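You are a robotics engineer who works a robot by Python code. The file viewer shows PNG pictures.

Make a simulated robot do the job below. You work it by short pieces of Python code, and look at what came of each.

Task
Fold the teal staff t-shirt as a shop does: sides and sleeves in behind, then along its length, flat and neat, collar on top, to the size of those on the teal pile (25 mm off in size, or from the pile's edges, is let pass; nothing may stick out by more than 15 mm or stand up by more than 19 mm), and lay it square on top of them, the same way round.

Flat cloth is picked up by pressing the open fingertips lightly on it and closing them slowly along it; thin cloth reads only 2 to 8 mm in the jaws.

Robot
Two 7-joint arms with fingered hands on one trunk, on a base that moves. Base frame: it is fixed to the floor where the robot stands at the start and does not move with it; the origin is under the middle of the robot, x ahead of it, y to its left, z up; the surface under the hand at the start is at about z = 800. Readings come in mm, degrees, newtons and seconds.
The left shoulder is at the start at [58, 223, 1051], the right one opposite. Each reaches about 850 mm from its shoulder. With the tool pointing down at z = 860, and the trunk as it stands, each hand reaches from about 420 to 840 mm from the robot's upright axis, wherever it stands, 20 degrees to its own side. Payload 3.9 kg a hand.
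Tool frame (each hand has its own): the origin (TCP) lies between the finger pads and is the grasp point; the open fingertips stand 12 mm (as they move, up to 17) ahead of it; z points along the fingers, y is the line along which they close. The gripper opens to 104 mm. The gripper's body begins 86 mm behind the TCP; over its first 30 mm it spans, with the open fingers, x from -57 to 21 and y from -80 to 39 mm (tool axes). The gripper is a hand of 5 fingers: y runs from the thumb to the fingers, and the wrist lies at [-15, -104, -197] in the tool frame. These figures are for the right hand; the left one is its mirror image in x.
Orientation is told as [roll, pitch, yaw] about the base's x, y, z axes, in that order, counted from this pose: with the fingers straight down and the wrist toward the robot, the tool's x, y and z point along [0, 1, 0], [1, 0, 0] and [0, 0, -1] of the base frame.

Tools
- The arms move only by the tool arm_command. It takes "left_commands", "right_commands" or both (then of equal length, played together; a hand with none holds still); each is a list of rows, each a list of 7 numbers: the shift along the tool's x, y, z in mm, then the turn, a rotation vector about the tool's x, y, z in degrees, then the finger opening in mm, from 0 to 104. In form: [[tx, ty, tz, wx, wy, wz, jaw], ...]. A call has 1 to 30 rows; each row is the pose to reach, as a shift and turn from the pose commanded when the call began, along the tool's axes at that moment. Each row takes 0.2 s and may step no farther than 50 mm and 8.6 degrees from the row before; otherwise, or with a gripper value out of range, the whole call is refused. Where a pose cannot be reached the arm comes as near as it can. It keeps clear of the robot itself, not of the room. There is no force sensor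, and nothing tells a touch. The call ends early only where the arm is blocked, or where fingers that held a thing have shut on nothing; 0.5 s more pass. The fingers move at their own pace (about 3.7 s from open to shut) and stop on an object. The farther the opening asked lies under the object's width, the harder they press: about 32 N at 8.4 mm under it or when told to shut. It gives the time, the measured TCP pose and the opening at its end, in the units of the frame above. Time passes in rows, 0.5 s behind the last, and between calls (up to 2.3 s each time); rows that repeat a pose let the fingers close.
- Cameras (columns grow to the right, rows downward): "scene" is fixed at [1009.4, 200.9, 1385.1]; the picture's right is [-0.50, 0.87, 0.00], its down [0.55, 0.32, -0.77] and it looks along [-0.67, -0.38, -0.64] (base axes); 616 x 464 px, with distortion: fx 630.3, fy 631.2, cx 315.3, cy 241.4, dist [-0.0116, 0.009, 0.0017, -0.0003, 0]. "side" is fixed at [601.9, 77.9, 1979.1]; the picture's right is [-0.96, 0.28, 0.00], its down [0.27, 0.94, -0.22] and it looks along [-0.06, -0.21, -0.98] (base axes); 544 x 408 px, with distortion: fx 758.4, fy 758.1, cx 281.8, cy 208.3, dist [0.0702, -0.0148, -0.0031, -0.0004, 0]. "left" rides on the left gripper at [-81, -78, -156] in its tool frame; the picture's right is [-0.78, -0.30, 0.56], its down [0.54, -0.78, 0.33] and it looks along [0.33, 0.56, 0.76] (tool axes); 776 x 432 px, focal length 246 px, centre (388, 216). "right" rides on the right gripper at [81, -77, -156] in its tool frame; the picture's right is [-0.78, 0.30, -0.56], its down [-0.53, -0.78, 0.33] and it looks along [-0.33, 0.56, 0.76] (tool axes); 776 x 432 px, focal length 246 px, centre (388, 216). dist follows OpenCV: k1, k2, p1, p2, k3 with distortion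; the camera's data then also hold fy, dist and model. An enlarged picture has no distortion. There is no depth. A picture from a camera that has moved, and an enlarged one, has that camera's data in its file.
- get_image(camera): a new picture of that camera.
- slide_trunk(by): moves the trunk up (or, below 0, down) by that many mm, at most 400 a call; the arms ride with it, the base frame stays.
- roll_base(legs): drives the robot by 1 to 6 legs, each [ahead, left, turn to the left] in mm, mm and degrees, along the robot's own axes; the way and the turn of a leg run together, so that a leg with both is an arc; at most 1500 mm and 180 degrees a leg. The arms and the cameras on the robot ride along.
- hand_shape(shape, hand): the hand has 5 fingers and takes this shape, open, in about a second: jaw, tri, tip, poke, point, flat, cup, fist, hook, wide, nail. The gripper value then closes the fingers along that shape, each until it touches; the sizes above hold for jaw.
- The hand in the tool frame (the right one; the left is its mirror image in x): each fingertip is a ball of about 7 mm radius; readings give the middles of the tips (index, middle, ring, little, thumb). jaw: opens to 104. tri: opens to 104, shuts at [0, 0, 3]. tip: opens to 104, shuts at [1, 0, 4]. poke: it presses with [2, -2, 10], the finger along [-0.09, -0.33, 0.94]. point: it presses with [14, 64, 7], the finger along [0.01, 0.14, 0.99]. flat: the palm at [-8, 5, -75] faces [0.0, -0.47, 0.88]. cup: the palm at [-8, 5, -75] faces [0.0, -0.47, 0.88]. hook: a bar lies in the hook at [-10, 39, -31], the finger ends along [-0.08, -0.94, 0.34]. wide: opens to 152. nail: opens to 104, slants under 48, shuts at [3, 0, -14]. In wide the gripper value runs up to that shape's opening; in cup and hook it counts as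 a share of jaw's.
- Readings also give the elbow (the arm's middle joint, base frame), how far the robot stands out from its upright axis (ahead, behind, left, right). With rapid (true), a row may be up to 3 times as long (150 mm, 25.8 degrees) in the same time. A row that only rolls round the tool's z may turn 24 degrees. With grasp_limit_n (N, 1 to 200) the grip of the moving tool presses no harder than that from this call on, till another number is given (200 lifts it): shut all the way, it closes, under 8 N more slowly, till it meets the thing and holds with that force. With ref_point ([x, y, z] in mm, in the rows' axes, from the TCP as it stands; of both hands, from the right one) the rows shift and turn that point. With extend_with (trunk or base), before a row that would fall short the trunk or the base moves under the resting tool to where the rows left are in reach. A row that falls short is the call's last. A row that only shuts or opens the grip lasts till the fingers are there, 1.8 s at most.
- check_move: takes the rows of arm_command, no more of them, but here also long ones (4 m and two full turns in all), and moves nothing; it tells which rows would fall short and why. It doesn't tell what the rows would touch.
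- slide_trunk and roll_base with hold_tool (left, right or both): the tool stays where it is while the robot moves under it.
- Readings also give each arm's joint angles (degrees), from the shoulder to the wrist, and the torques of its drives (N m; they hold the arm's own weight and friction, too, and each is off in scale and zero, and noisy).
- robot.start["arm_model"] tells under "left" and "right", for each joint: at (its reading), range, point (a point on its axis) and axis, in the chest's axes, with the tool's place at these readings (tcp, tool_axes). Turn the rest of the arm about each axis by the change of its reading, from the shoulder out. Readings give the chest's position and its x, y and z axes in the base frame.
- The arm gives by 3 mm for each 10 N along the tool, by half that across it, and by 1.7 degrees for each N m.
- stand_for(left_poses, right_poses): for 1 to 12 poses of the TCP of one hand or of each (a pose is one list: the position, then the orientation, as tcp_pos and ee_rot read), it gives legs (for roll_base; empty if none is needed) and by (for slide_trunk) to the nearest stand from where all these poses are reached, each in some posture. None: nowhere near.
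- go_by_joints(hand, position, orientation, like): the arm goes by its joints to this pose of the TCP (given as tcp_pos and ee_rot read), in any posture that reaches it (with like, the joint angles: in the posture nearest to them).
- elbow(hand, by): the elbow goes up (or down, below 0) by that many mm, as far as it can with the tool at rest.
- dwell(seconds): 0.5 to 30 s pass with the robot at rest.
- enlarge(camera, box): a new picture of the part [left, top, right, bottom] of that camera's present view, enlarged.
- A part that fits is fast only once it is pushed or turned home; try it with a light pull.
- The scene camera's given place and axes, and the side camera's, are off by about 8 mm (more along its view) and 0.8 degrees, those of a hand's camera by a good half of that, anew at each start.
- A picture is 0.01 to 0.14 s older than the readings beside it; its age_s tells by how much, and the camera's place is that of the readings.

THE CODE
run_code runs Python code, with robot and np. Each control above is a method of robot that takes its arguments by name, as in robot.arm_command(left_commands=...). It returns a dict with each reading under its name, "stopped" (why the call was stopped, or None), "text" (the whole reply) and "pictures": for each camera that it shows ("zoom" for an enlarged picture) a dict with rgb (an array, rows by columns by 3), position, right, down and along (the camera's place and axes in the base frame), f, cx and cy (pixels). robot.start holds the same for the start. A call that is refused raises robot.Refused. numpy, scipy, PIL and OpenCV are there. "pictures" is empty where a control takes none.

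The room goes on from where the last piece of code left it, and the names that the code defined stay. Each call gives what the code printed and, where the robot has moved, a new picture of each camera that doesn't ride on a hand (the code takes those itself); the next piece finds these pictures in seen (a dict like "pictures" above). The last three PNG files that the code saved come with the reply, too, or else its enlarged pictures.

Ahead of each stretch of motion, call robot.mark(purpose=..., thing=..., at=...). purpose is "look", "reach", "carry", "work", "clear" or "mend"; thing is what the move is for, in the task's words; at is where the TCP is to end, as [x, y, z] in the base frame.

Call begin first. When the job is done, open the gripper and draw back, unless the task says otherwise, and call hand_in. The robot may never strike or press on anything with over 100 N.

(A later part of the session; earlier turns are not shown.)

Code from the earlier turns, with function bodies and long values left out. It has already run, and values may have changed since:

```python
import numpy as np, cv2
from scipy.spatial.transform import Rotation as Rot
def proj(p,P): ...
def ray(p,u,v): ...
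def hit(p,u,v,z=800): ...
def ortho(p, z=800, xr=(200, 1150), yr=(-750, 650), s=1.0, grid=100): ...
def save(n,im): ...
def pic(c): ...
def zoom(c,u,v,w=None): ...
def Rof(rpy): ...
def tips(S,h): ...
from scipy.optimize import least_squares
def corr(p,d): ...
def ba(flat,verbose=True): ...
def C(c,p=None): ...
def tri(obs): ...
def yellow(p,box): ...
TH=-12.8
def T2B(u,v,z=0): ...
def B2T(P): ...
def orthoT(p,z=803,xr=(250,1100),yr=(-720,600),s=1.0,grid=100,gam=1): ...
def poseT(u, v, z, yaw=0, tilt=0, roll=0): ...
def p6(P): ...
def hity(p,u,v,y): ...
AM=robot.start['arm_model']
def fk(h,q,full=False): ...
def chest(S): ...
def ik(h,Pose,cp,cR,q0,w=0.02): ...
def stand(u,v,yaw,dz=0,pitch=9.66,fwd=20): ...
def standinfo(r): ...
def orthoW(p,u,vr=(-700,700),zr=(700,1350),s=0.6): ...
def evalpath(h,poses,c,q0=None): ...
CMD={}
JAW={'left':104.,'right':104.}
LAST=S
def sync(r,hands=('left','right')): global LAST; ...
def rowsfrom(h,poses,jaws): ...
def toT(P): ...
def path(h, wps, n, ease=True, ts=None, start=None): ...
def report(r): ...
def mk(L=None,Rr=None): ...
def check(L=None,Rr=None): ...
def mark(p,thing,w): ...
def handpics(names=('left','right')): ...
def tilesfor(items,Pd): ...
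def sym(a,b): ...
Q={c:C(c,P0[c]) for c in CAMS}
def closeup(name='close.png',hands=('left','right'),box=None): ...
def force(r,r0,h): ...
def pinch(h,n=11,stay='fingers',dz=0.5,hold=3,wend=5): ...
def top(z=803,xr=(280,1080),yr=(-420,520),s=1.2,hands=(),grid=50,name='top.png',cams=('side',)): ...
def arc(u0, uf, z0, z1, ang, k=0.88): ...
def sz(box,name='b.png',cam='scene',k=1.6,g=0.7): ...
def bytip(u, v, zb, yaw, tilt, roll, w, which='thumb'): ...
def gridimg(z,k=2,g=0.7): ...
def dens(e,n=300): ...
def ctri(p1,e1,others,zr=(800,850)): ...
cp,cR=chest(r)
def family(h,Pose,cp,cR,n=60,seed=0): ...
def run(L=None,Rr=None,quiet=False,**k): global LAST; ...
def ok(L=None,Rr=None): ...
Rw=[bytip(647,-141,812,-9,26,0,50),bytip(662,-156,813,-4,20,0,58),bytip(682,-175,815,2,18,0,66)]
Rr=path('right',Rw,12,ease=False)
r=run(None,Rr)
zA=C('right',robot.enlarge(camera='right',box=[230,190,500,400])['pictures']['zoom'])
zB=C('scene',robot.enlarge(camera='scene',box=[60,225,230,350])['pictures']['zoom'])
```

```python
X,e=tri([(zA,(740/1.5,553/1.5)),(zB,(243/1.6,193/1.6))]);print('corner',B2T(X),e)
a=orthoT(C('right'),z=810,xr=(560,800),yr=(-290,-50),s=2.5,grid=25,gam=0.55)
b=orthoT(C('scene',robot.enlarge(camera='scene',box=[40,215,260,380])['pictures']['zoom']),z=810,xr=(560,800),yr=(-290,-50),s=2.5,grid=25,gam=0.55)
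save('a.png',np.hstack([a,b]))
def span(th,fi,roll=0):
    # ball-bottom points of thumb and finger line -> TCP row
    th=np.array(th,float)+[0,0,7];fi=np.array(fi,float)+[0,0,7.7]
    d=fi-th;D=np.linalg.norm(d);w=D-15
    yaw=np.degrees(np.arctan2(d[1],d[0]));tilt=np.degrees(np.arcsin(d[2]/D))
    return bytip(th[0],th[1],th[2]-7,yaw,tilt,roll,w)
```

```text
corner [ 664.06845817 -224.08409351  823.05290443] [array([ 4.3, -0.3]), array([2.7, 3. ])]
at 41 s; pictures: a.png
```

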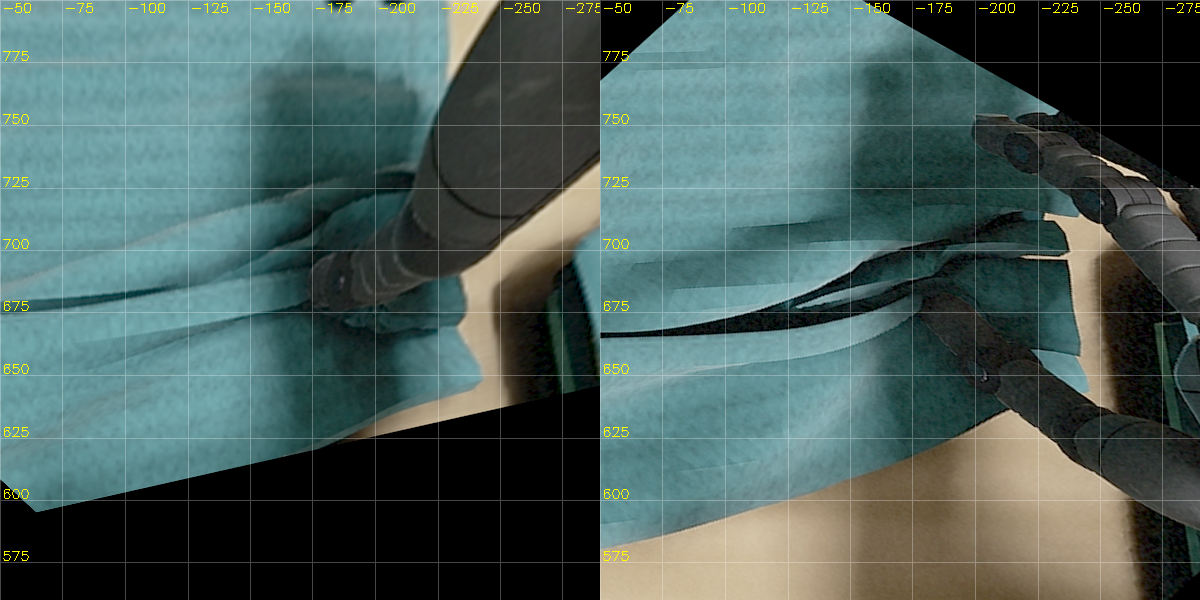

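```python
A0=span((647,-204,803),(680,-198,811))
Rw=[bytip(680,-178,832,4,17,0,52),bytip(655,-198,836,9,15,0,24),[*A0[:2],A0[2]+16,*A0[3:]],A0]
Rr=path('right',Rw,15,ts=[0,0.22,0.55,0.75,1],ease=False)
print(A0)
if ok(None,Rr):
    mark('mend','pleated hem of the teal t-shirt',A0)
    r=run(None,Rr)
    zA=C('right',robot.enlarge(camera='right',box=[230,150,500,400])['pictures']['zoom'])
    zB=C('scene',robot.enlarge(camera='scene',box=[60,225,230,350])['pictures']['zoom'])
    save('a.png',gridimg(zA,1.5,0.55));save('b.png',gridimg(zB,1.6,0.55))
```

```text
[np.float64(662.7589240162628), np.float64(-201.13474108795222), np.float64(817.2539027575912), np.float64(10.304846468766033), np.float64(14.5411457030158), 0, np.float64(19.65097401228428)]
every row is in reach
t 44.6 stopped None base [ 1.  -0.4] 12.7 chest [20.7, -0.8, 1056.7]
left meas [798.8 286.7 871.2   0.3  30.   -0.1] cmd [800.4 286.  869.3  -0.   30.    0. ] w 24.7 
   tipbottom [870.5 870.5 873.7 884.8 851.8] tq [17.17, 0.11, 6.74, -0.04, -0.05, 1.17, 0.01] q [ 92.  12. -84.  39.  49. -24.  35.]
right meas [ 662.6 -201.7  818.5   10.1   14.8   -0.2] cmd [ 662.8 -201.1  817.3   10.3   14.5    0. ] w 19.6 
   tipbottom [812.7 812.3 816.6 827.7 804.6] tq [12.61, -4.03, 5.68, 0.45, -0.34, -0.18, 0.16] q [ 117.   64. -125.  105. -141.   40. -105.]
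at 45 s; pictures: scene, side, a.png, b.png
```

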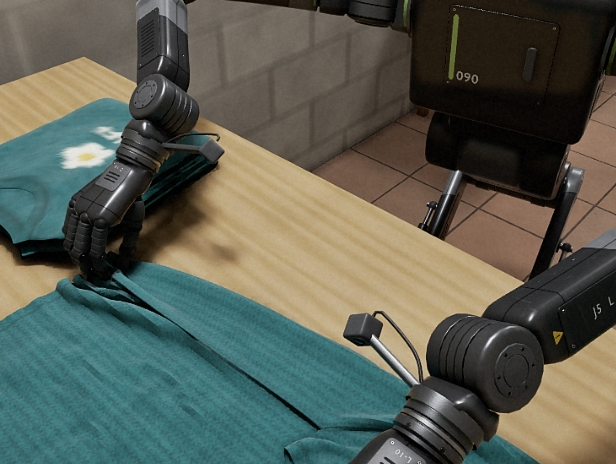

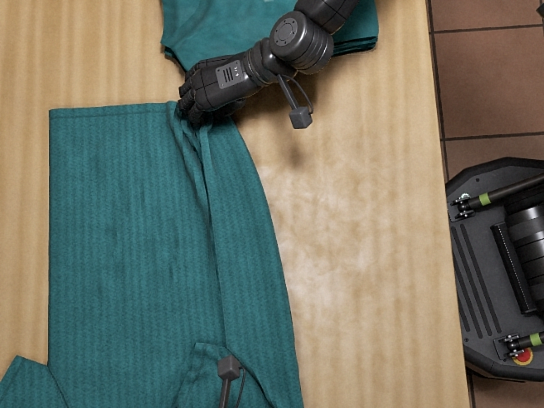

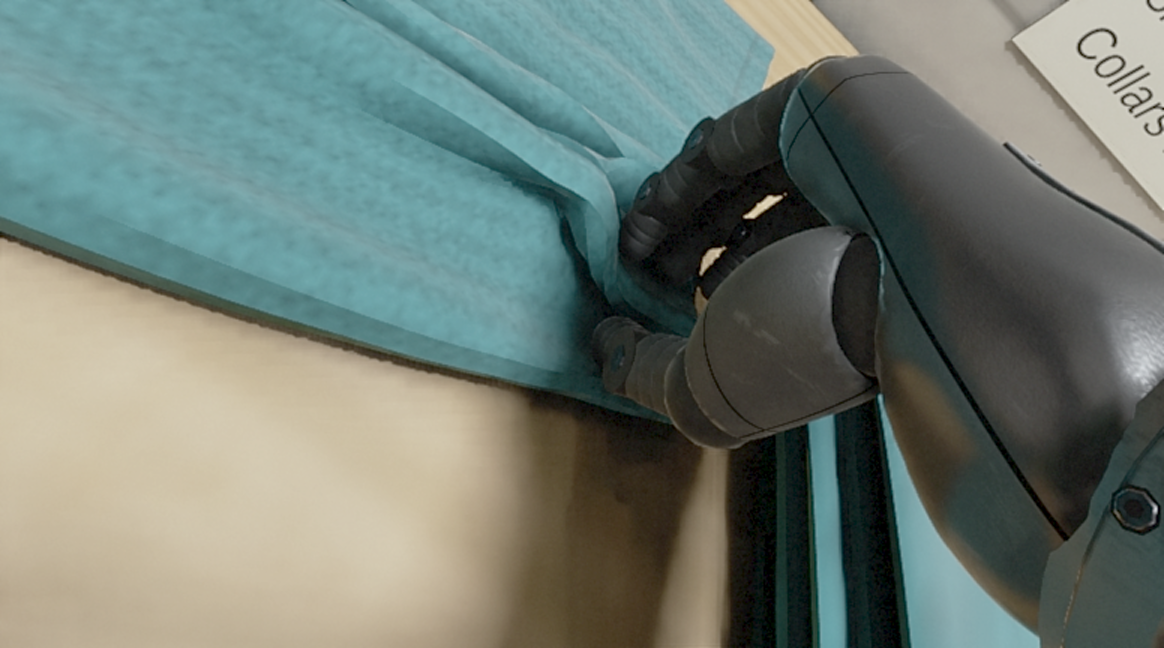

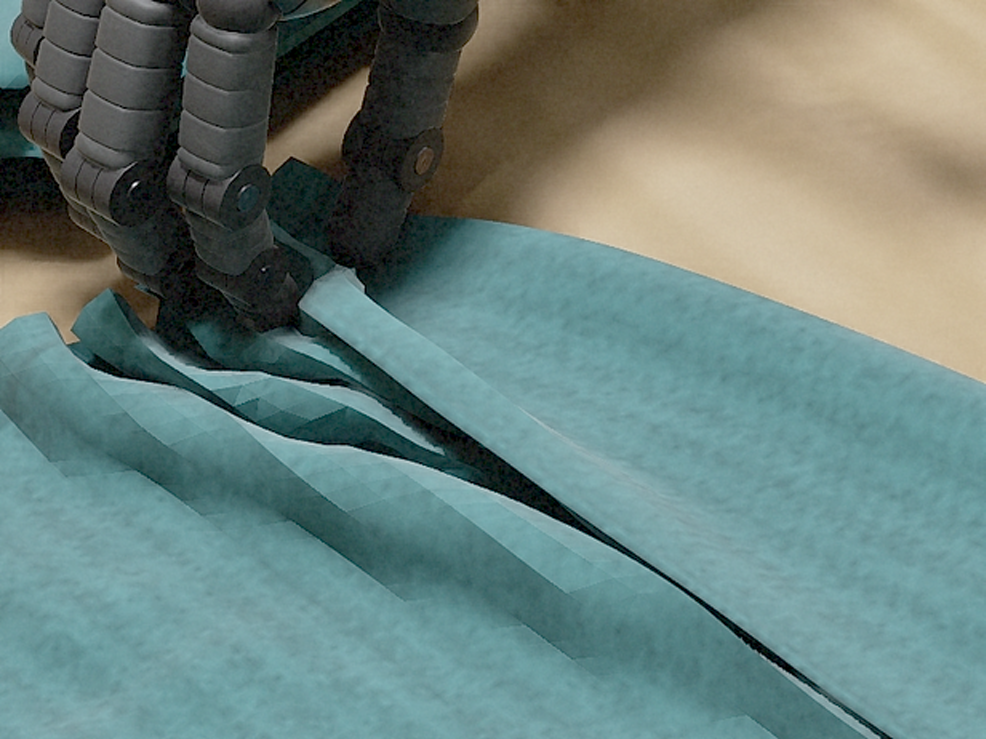

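```python
n=16
Rr=np.array([span((647-84*t,-204-2*t,802.5),(680,-198,810.5-3*t)) for t in np.arange(1,n+1)/n])
if ok(None,Rr):
    r=run(None,Rr)
    zA=C('right',robot.enlarge(camera='right',box=[200,130,520,420])['pictures']['zoom'])
    zB=C('scene',robot.enlarge(camera='scene',box=[60,200,260,350])['pictures']['zoom'])
    save('a.png',gridimg(zA,1.5,0.55));save('b.png',gridimg(zB,1.6,0.55))
```

```text
every row is in reach
t 48.3 stopped None base [ 1.  -0.4] 12.7 chest [20.5, -0.9, 1057.7]
left meas [799.  286.7 871.    0.3  30.   -0.1] cmd [800.4 286.  869.3  -0.   30.    0. ] w 24.7 
   tipbottom [870.3 870.3 873.5 884.6 851.6] tq [17.54, 0.2, 6.74, 0.26, -0.08, 1.09, 0.06] q [ 92.  12. -84.  38.  50. -24.  35.]
right meas [ 621.7 -202.2  815.3    4.     3.2    0.1] cmd [ 621.4 -202.   815.3    3.9    2.8    0. ] w 93.2 
   tipbottom [807.  807.5 810.4 830.8 805.3] tq [12.71, -3.41, 6.5, 0.06, -0.69, -0.42, 0.25] q [ 119.   63. -123.  108. -126.   52. -110.]
at 48 s; pictures: scene, side, a.png, b.png
```

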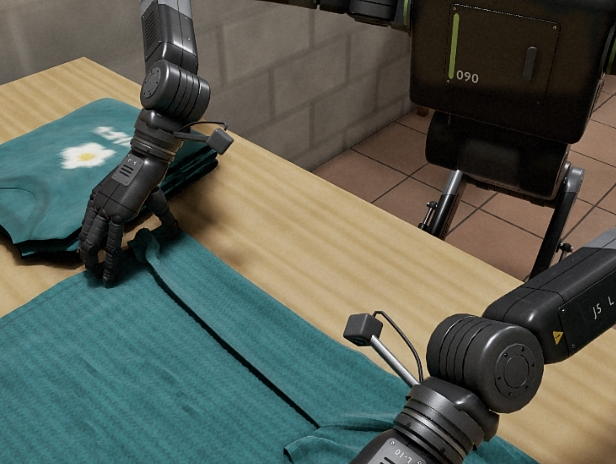

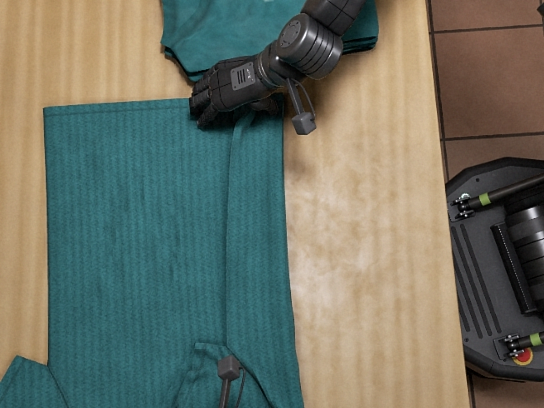

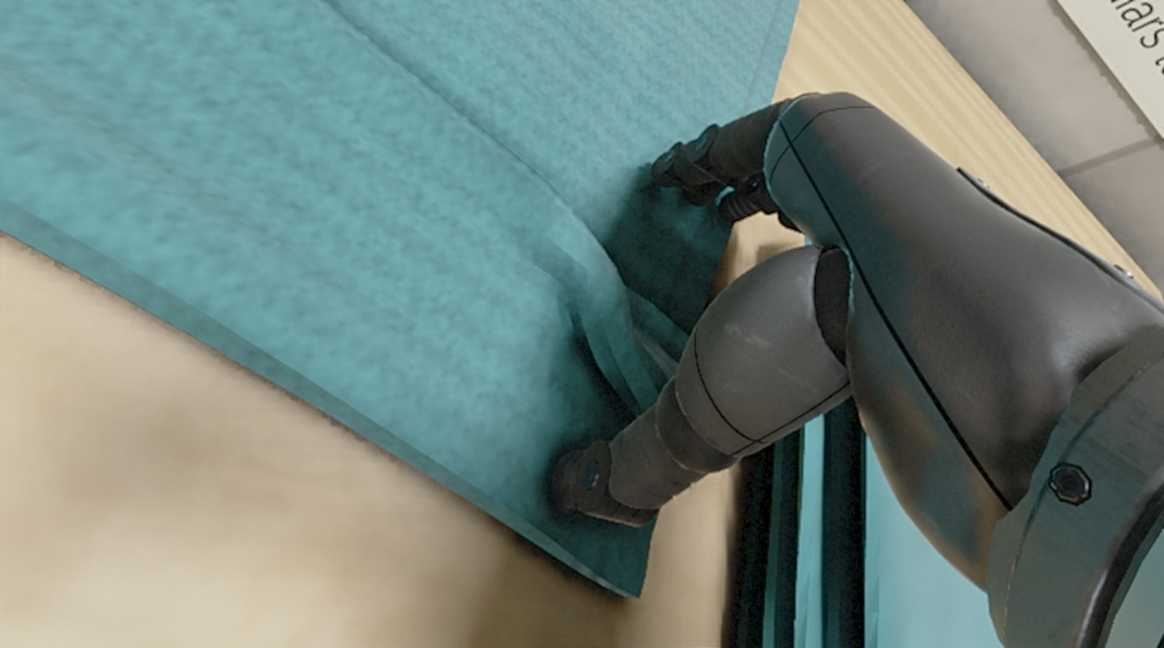

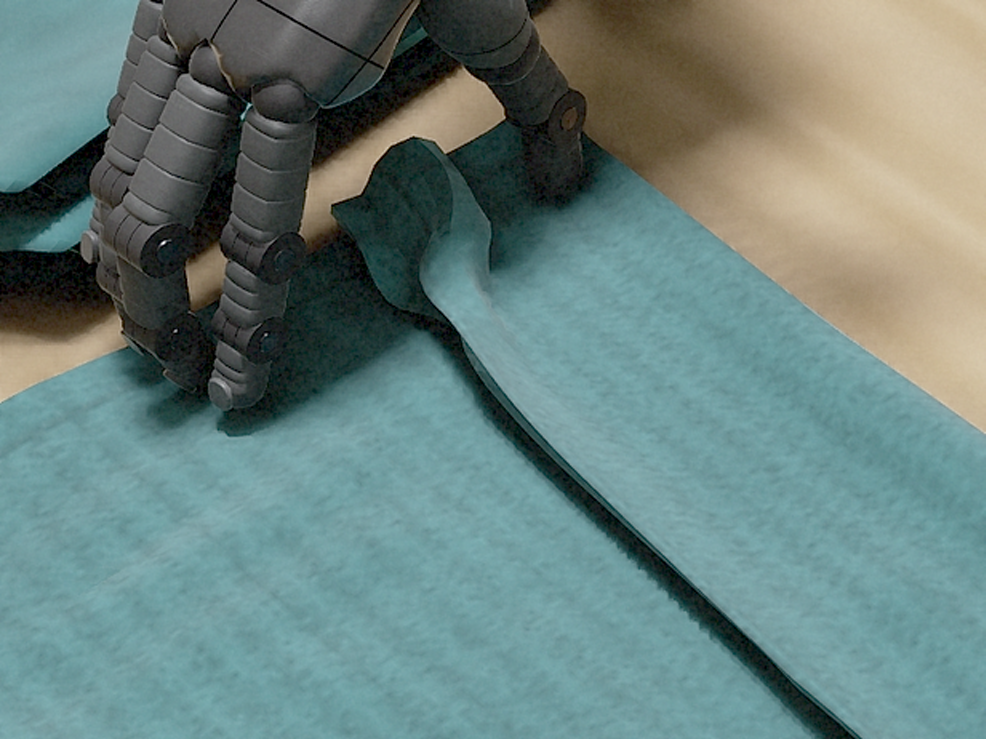

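```python
top(z=806,xr=(500,1000),yr=(-300,280),s=1.5,grid=50)
zC=C('side',robot.enlarge(camera='side',box=[210,80,305,150])['pictures']['zoom']);save('c.png',gridimg(zC,1.6,0.5))
zA=C('right',robot.enlarge(camera='right',box=[320,190,450,300])['pictures']['zoom']);save('a.png',gridimg(zA,1.5,0.5))
for z in(815,825,835): print(z,[B2T(hit(zB,u/1.6,v/1.6,z)).round() for u,v in[(415,138),(333,208),(490,225),(425,265),(465,340)]])
```

```text
815 [array([ 582., -245.,  815.]), array([ 617., -236.,  815.]), array([ 592., -196.,  815.]), array([ 615., -196.,  815.]), array([ 626., -162.,  815.])]
825 [array([ 589., -233.,  825.]), array([ 623., -224.,  825.]), array([ 598., -186.,  825.]), array([ 620., -185.,  825.]), array([ 631., -152.,  825.])]
835 [array([ 595., -222.,  835.]), array([ 629., -213.,  835.]), array([ 604., -175.,  835.]), array([ 626., -174.,  835.]), array([ 637., -142.,  835.])]
at 49 s; pictures: top.png, c.png, a.png
```

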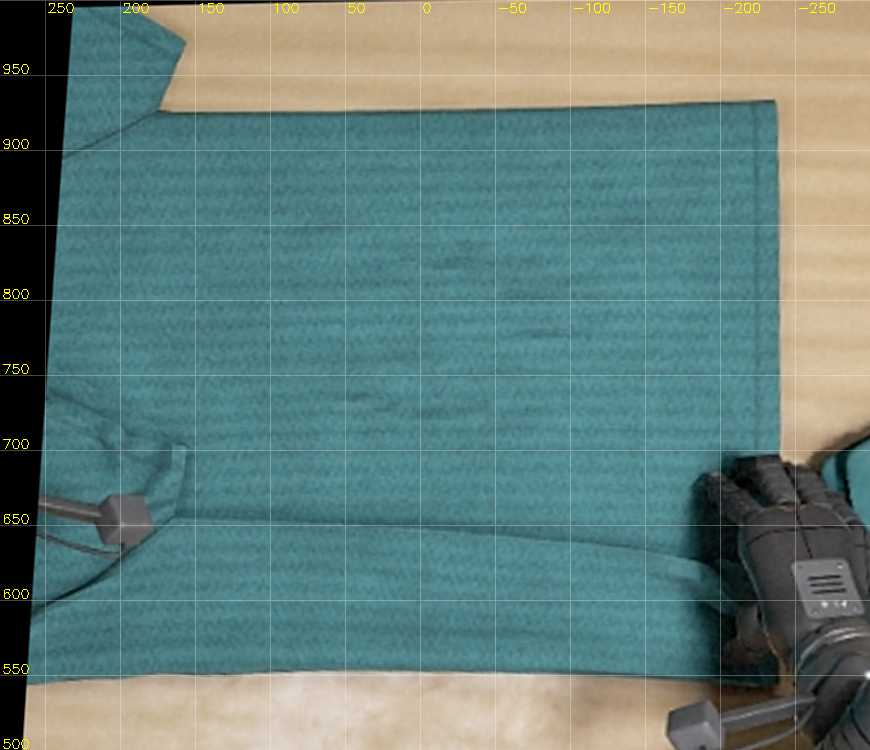

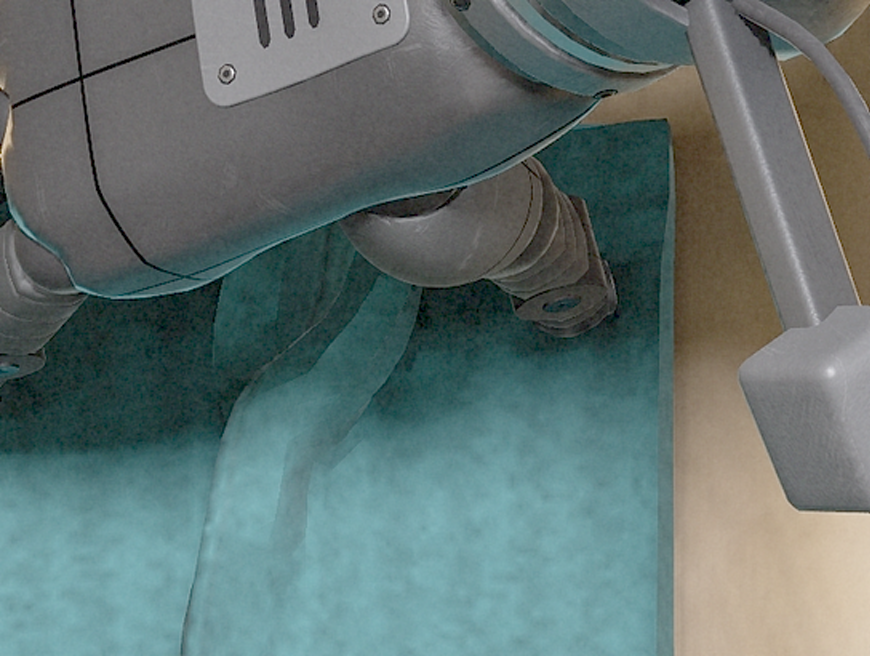

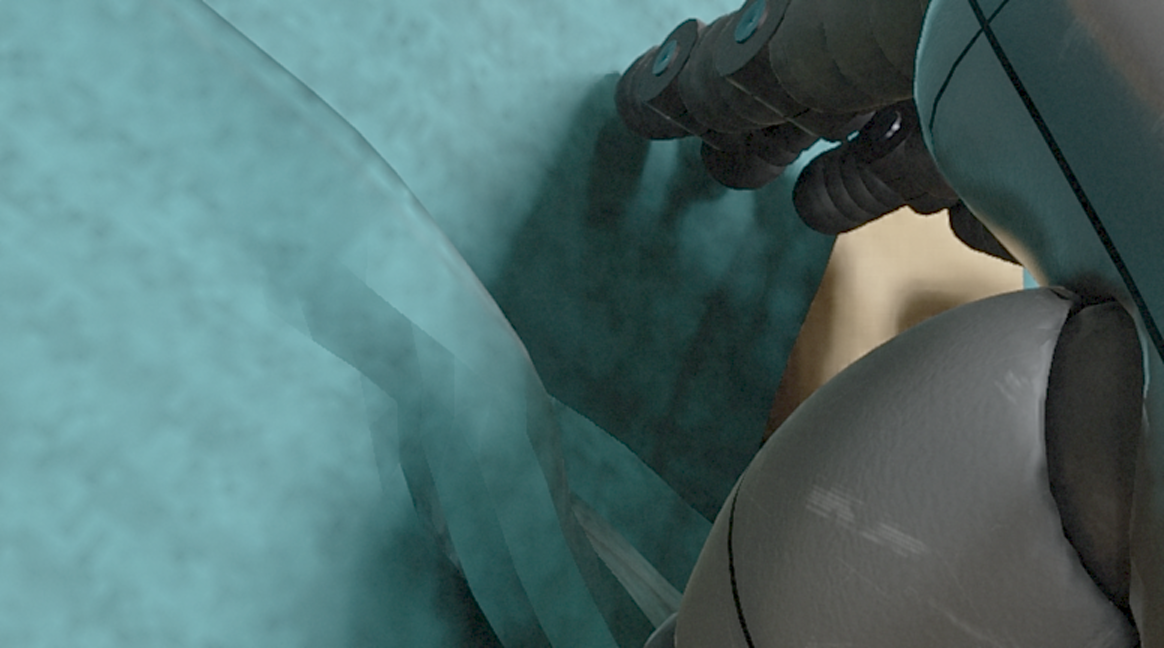

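```python
Rw=[bytip(566,-208,815,7,12,0,80),bytip(585,-214,814,11,18,0,62),bytip(620,-216,814,14,22,0,50),bytip(660,-217,814,14,22,0,50),bytip(690,-205,850,10,16,0,46)]
Rr=path('right',Rw,19,ts=[0,0.18,0.38,0.6,0.8,1],ease=False)
if ok(None,Rr):
    mark('mend','standing hem corner of the teal t-shirt',Rw[-1])
    r=run(None,Rr)
    zA=C('right',robot.enlarge(camera='right',box=[100,130,520,432])['pictures']['zoom'])
    zB=C('scene',robot.enlarge(camera='scene',box=[60,200,260,350])['pictures']['zoom'])
    save('a.png',gridimg(zA,1.5,0.55));save('b.png',gridimg(zB,1.6,0.55))
```

```text
every row is in reach
t 53.0 stopped None base [ 1.  -0.4] 12.7 chest [20.8, -0.7, 1057.7]
left meas [799.2 287.  870.8   0.3  30.   -0.1] cmd [800.4 286.  869.3  -0.   30.    0. ] w 24.7 
   tipbottom [870.1 870.1 873.3 884.4 851.4] tq [17.74, 0.93, 6.73, 0.71, -0.1, 1.05, 0.08] q [ 92.  12. -84.  39.  50. -24.  35.]
right meas [ 717.4 -200.6  868.6   10.2   16.    -0.3] cmd [ 718.1 -200.1  868.3   10.    16.     0. ] w 45.7 
   tipbottom [866.4 866.3 869.6 881.6 850. ] tq [15.56, -4.06, 7.15, -0.89, -0.47, -0.47, 0.18] q [ 120.   58. -123.   94. -127.   37. -117.]
at 53 s; pictures: scene, side, a.png, b.png
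```

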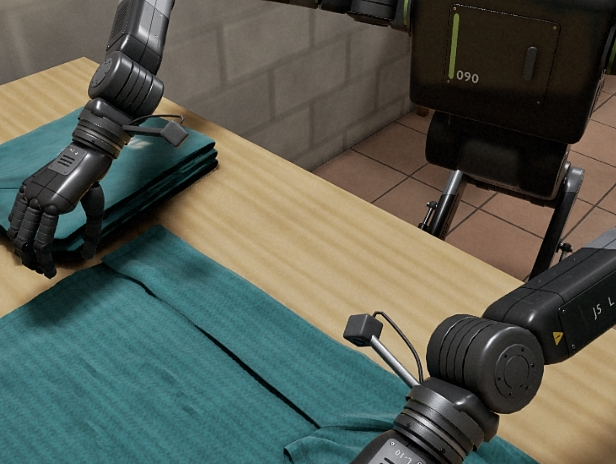

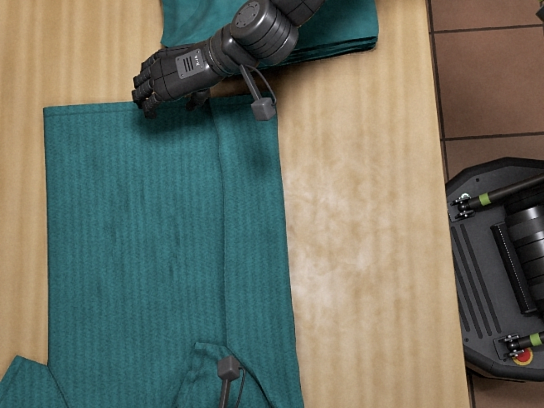

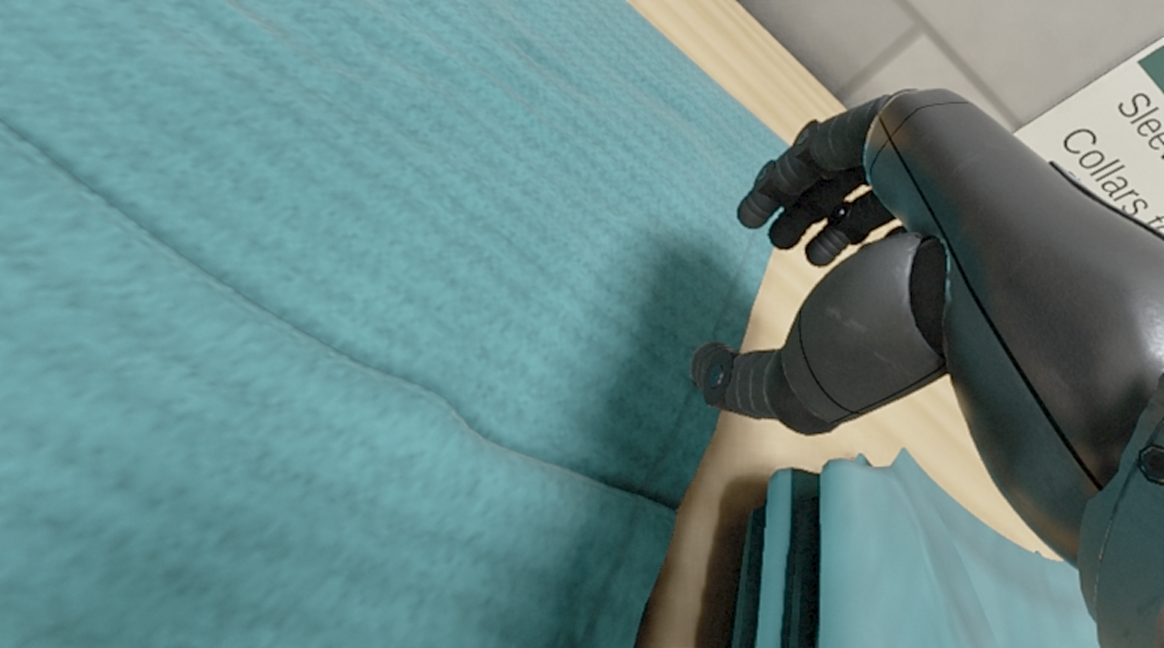

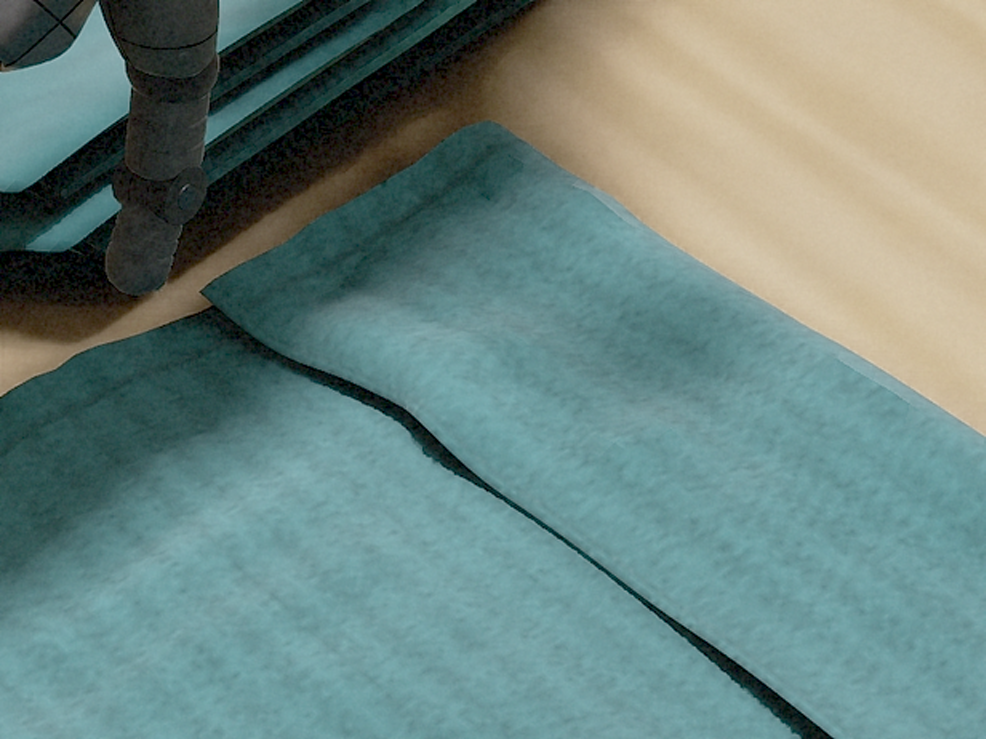

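```python
for y in(140,160,180): print('strut top',hity(Q['scene'],575,170,y).round(),'spring',hity(Q['scene'],566,248,y+20).round())
def margin(h,q):
    lo,hi=np.array(AM[h]['range']).T;return np.minimum(q-lo,hi-q)
def ikm(h,Pose,cp,cR,q0):
    # IK that keeps away from joint limits, near q0
    lo,hi=np.array(AM[h]['range']).T
    Pt=cR.T@(Pose[0]-cp);Rt=cR.T@Pose[1]
    def res(q):
        P,R=fk(h,q);m=np.minimum(q-lo,hi-q)
        return np.concatenate([P-Pt,200*Rot.from_matrix(R@Rt.T).as_rotvec(),0.01*(q-q0),0.03*np.clip(25-m,0,None)])
    s=least_squares(res,np.clip(q0,lo+1.1,hi-1.1),bounds=(lo+1,hi-1),max_nfev=40)
    return s.x,np.linalg.norm(s.fun[:6])
def ev(h,ws,st,q0,dz=0,show=False):
    c=stand(*st,dz=dz);q=np.array(q0,float);o=[]
    for w in ws:
        q,e=ikm(h,poseT(*w[:6]),*c,q);m=margin(h,q);o.append(f"{e:.0f}/J{m.argmin()+1}:{m.min():.0f}")
        if show: print('   ',q.round(),'elbow',B2T(c[0]+c[1]@fk(h,q,True)[2][3]).round())
    return ' '.join(o)
qR1=np.array([100,60,-90,100,-120,70,-120.]);qR2=np.array([100,60,-90,100,60,-70,60.]);qL=np.array([95,40,-80,80,60,-65,45.])
Lpick=[[1030,287,812,12,0,0],[1010,287,812,12,0,0],[820,287,980,0,5,0]]
Rpick=[[905,-205,812,0,0,0],[888,-205,812,0,0,0],[820,-205,870,0,5,0]]
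Lend=[[820,287,980,0,5,0],[635,287,832,-12,10,0],[545,287,825,-12,-15,0]]
Rend=[[820,-205,870,0,5,0],[760,-205,830,0,10,0],[680,-205,825,0,-15,0]]
for st in[(205,30,-15),(190,30,-20),(215,0,-15),(220,-40,-15)]:
    print(st,'L',ev('left',Lpick+Lend[1:],st,qL),'| R1',ev('right',Rpick+Rend[1:],st,qR1),'| R2',ev('right',Rpick+Rend[1:],st,qR2))
for st in[(130,-90,-15),(100,30,-15),(130,30,0),(150,-50,0),(120,0,-10)]:
    print(st,'L',ev('left',Lend,st,qL),'| R1',ev('right',Rend,st,qR1),'| R2',ev('right',Rend,st,qR2))
```

```text
strut top [-76. 140. 740.] spring [-375.  160.  332.]
strut top [288. 160. 958.] spring [323. 180. 865.]
strut top [ 652.  180. 1177.] spring [1020.  200. 1399.]
(205, 30, -15) L 0/J4:35 0/J4:47 0/J6:34 18/J4:1 27/J4:1 | R1 0/J7:19 0/J7:24 0/J7:42 0/J5:28 0/J6:38 | R2 0/J2:31 0/J2:35 0/J2:50 0/J4:41 0/J6:36
(190, 30, -20) L 0/J4:36 0/J4:48 0/J6:34 15/J4:1 25/J4:1 | R1 3/J7:1 0/J7:11 0/J7:39 0/J5:33 0/J7:42 | R2 2/J4:6 0/J2:20 0/J2:40 0/J4:50 0/J6:35
(215, 0, -15) L 0/J4:40 0/J4:50 0/J4:36 12/J4:1 23/J4:1 | R1 0/J7:25 0/J7:30 0/J5:40 0/J5:25 0/J6:35 | R2 0/J2:31 0/J2:34 0/J2:48 0/J4:38 0/J6:35
(220, -40, -15) L 0/J4:39 0/J4:49 0/J4:37 0/J4:2 10/J4:1 | R1 0/J2:28 0/J2:31 0/J5:39 0/J5:24 0/J6:34 | R2 0/J2:28 0/J2:31 0/J2:44 0/J4:38 0/J6:33
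(130, -90, -15) L 0/J6:44 0/J4:22 0/J4:19 | R1 0/J2:24 0/J5:28 0/J2:34 | R2 0/J2:24 0/J2:35 0/J2:34
(100, 30, -15) L 0/J6:41 0/J4:15 0/J4:13 | R1 0/J7:18 0/J5:36 0/J7:29 | R2 0/J2:30 0/J2:46 0/J6:40
(130, 30, 0) L 0/J6:43 0/J4:19 0/J4:17 | R1 0/J7:38 0/J5:29 0/J6:39 | R2 0/J6:56 0/J4:45 0/J6:39
(150, -50, 0) L 0/J6:44 0/J4:21 0/J4:18 | R1 0/J5:40 0/J5:25 0/J6:35 | R2 0/J6:50 0/J4:40 0/J6:35
(120, 0, -10) L 0/J6:42 0/J4:17 0/J4:14 | R1 0/J7:33 0/J5:30 0/J6:39 | R2 0/J2:42 0/J2:53 0/J6:39
at 53 s; pictures: none, as the robot has not moved
```

```python
print('spring tops',sym((432,204),(566,248)))
zB=C('scene',robot.enlarge(camera='scene',box=[400,110,616,300])['pictures']['zoom']);save('b.png',gridimg(zB,2,0.5))
print(r['robot x, y, heading'],r['stands out'])
def legto(u,v,head):
    x,y,a=LAST['robot x, y, heading'];t=T2B(u,v)[:2]-[x,y];da=head+TH-a
    # a leg with a turn is an arc: undo its chord rotation
    m=np.radians(a+da/2);k=1 if abs(da)<1e-3 else np.radians(da)/2/np.sin(np.radians(da)/2)
    return [float(k*(np.cos(m)*t[0]+np.sin(m)*t[1])),float(k*(-np.sin(m)*t[0]+np.cos(m)*t[1])),float(da)]
print(legto(195,10,-15))
now=lambda h:[*toT(CMD[h]),0]
for f in(0.33,0.66,1):
    st=(195*f,10*f,12.7-27.7*f);print(ev('left',[now('left')],st,r['left_joint angles']),ev('right',[now('right')],st,r['right_joint angles']))
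```

```text
spring tops (array([-224.,  164.,  450.]), array([-0.2,  0.7,  0.2, -0.7]))
[0.9, -0.6, -0.1] [880.0, 420.0, 340.0, 570.0]
[195.641668192299, 14.416953589135177, -27.7]
0/J2:64 0/J3:27
0/J4:39 0/J5:28
0/J4:18 0/J5:26
at 53 s; pictures: b.png
```

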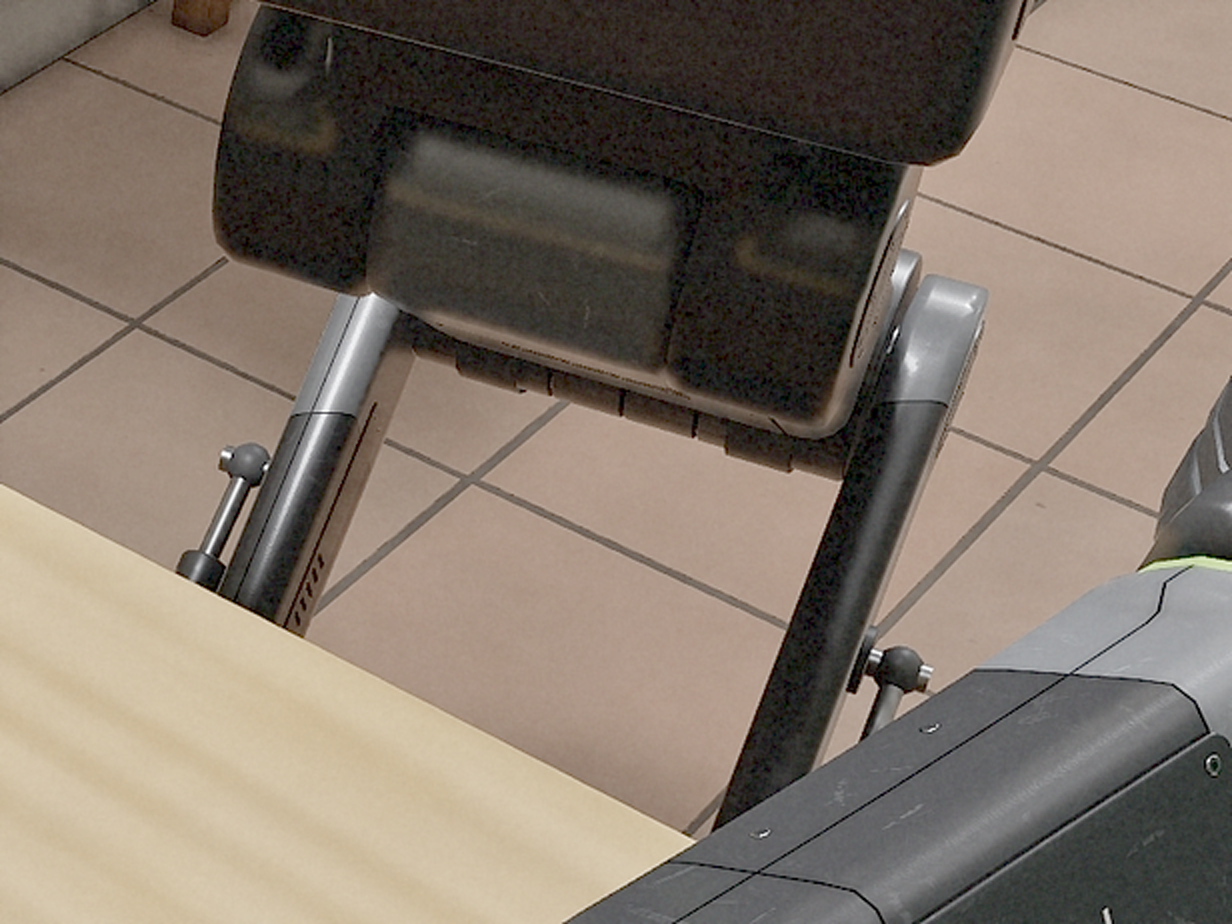

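```python
mark('reach','far sleeve and far hem corner of the teal t-shirt',[1028,287,815])
r=robot.roll_base(legs=[legto(182,10,-15)],hold_tool='both');print(r['text'][-500:]);sync(r);report(r)
P2=handpics(('left',))
```

```text
[-28.5, 31.1, 0.7], [-42.8, 31.9, -11.4], [-0.1, -31.1, 3.1]]
right_joint angles: [117.0, 37.3, -115.6, 111.7, -138.1, 43.5, -102.2]
right_joint torques: [15.64, -1.8, 6.54, -0.92, -0.55, -0.4, 0.2]
right_elbow: [278.0, -538.0, 1124.0]
trunk travel left (down, up): [-175.0, 216.0]
robot x, y, heading: [178.7, -29.4, -27.2]
stands out: [630.0, 420.0, 620.0, 480.0]
chest position: [198.4, -37.9, 1057.3]
chest axes: [[0.8763, -0.4519, -0.1672], [0.4582, 0.8889, -0.0011], [0.1491, -0.0757, 0.9859]]
t 57.5 stopped None base [180.8  10.9] -14.4 chest [198.4, -37.9, 1057.3]
left meas [797.9 292.2 870.7   0.2  30.1  -0.1] cmd [797.9 292.2 870.7   0.2  30.1  -0.1] w 24.1 
   tipbottom [870.  870.  873.2 884.3 851.3] tq [5.96, 8.48, 10.16, -0.3, -0.56, 0.19, 0.11] q [ 71.  89. -73. 124.  14. -50.  83.]
right meas [ 721.3 -195.3  869.1   10.4   16.3   -0.3] cmd [ 721.3 -195.3  869.1   10.4   16.3   -0.3] w 45.7 
   tipbottom [867.  867.  870.3 882.2 850.4] tq [15.64, -1.8, 6.54, -0.92, -0.55, -0.4, 0.2] q [ 117.   37. -116.  112. -138.   44. -102.]
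at 58 s; pictures: scene, side, left.png
```

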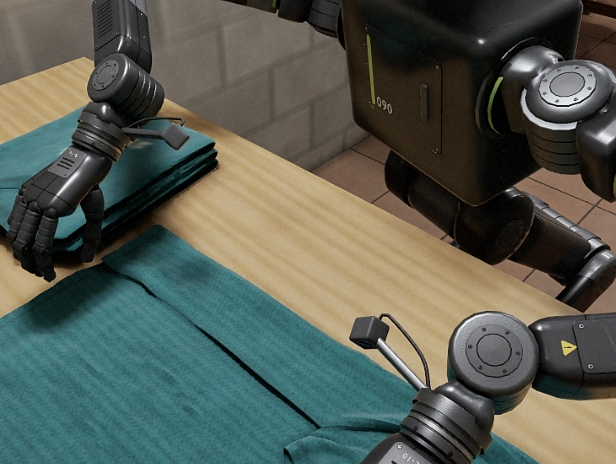

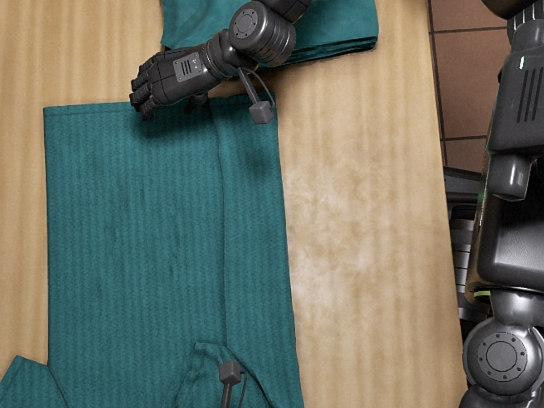

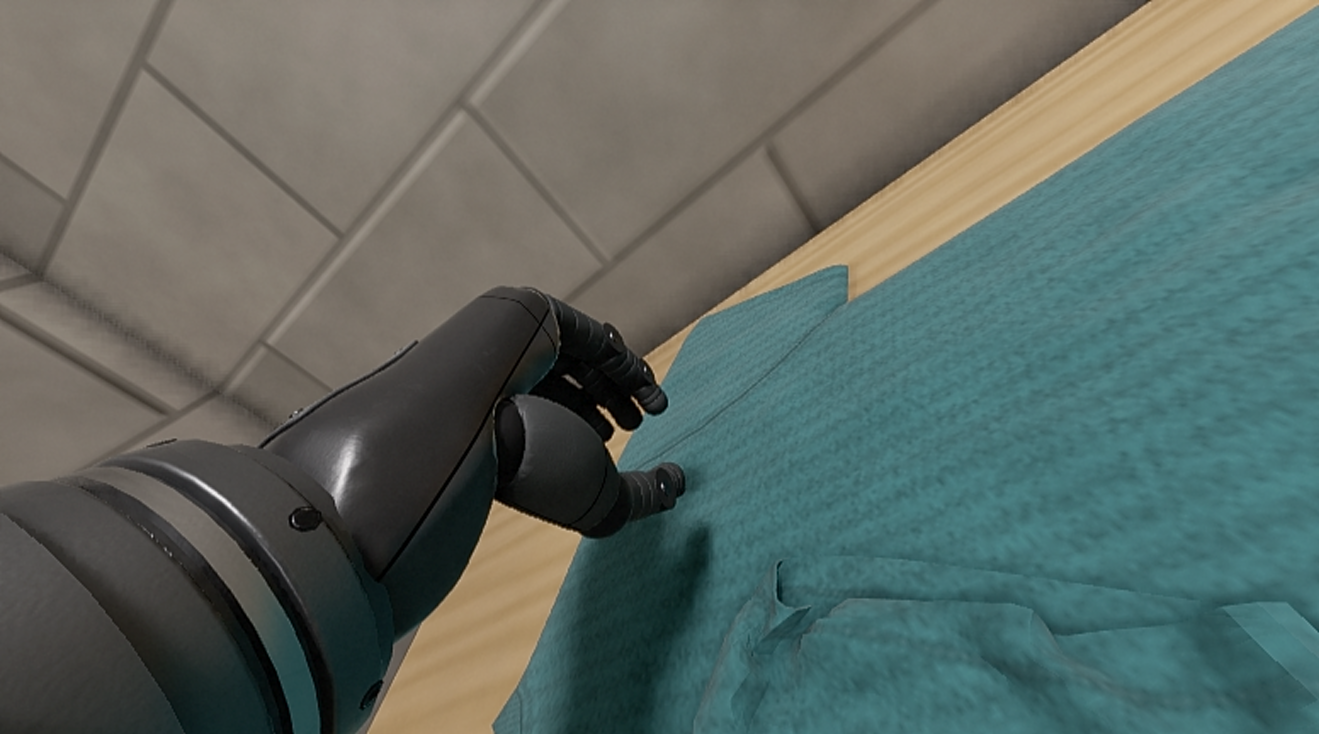

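```python
JAW['left']=24.;JAW['right']=46.
L=path('left',[[825,292,900,4,0,0,38]],7);Rr=path('right',[[810,-200,865,5,6,0,38]],7)
if ok(L,Rr):
    r=run(L,Rr)
    P2=handpics(('left',))
    save('a.png',orthoT(C('left'),z=810,xr=(520,900),yr=(80,500),s=2.2,grid=50,gam=0.7))
```

```text
every row is in reach
t 60.0 stopped None base [180.7  11. ] -14.4 chest [199.1, -38.2, 1057.3]
left meas [825.9 289.9 899.5   3.9  -0.1   0.1] cmd [825. 292. 900.   4.  -0.   0.] w 37.1 
   tipbottom [888.5 888.9 892.9 904.7 889.5] tq [9.61, 3.74, 10.7, -0.14, -0.34, 0.51, 0.06] q [ 86.  72. -64. 100.  62. -77.  46.]
right meas [ 810.4 -201.6  864.8    5.1    5.9   -0.2] cmd [ 810. -200.  865.    5.    6.    0.] w 38.9 
   tipbottom [856.6 856.6 859.8 873.  851.7] tq [19.03, -0.22, 6.21, -1.49, -0.55, -0.69, 0.23] q [ 116.   22. -117.   82. -106.   41. -126.]
at 60 s; pictures: scene, side, left.png, a.png
```

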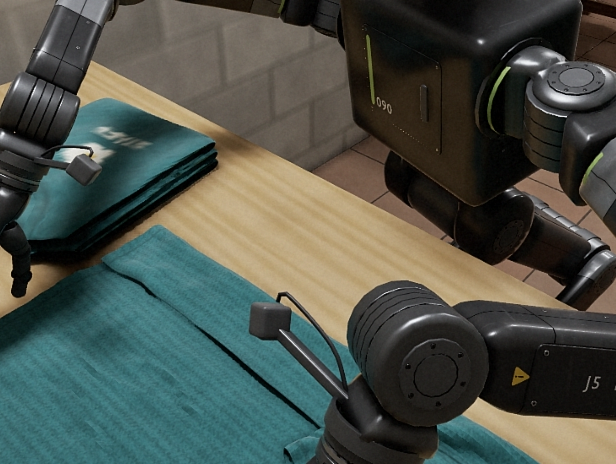

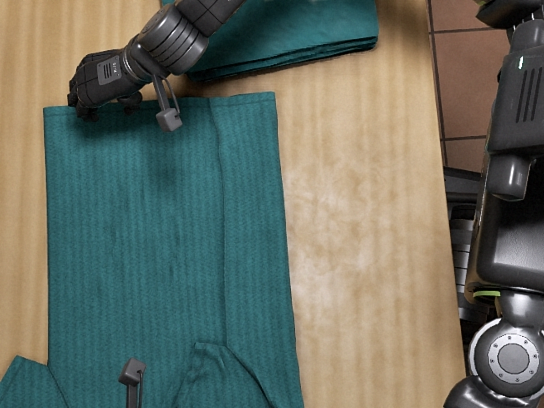

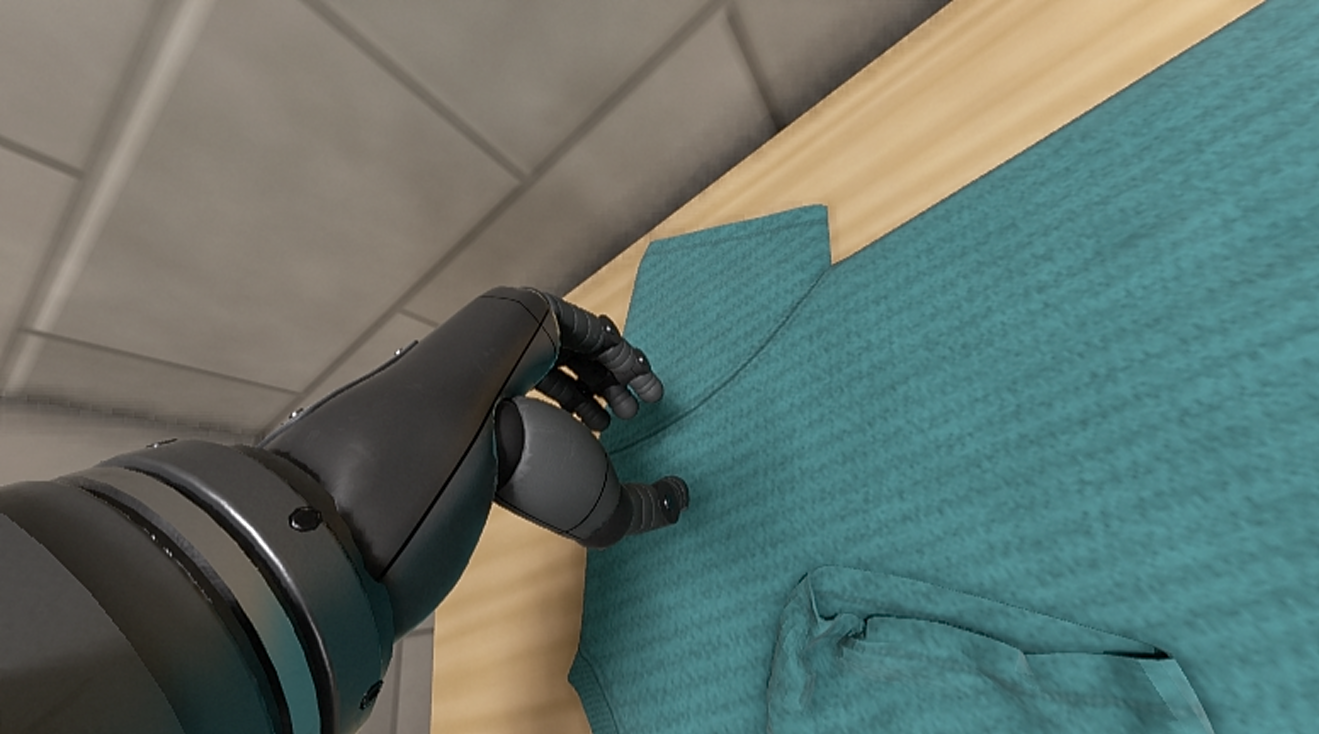

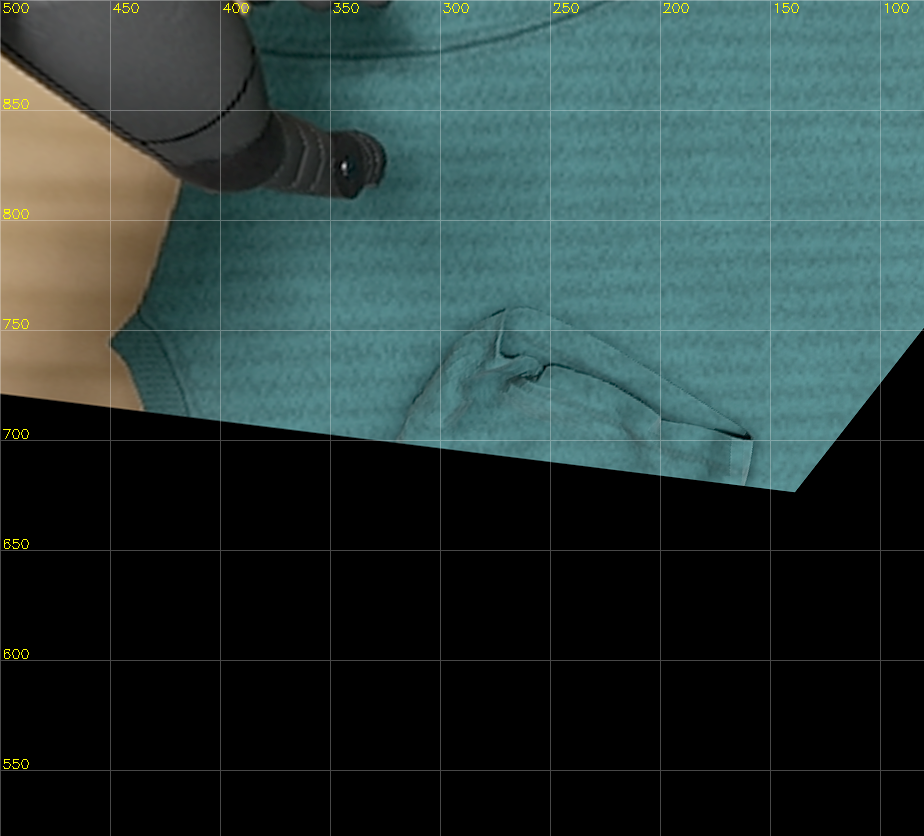

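```python
zA=C('left',robot.enlarge(camera='left',box=[430,310,720,432])['pictures']['zoom']);save('a.png',gridimg(zA,1.8,0.7))
zC=C('side',robot.enlarge(camera='side',box=[160,320,300,408])['pictures']['zoom']);save('c.png',gridimg(zC,1.8,0.6))
a=orthoT(C('left'),z=802,xr=(850,1100),yr=(130,380),s=2.5,grid=25,gam=0.7)
b=orthoT(C('side'),z=802,xr=(750,1000),yr=(-300,-50),s=2.5,grid=25,gam=0.7)
save('b.png',np.hstack([a,b]))
```

```text
at 60 s; pictures: a.png, c.png, b.png
```

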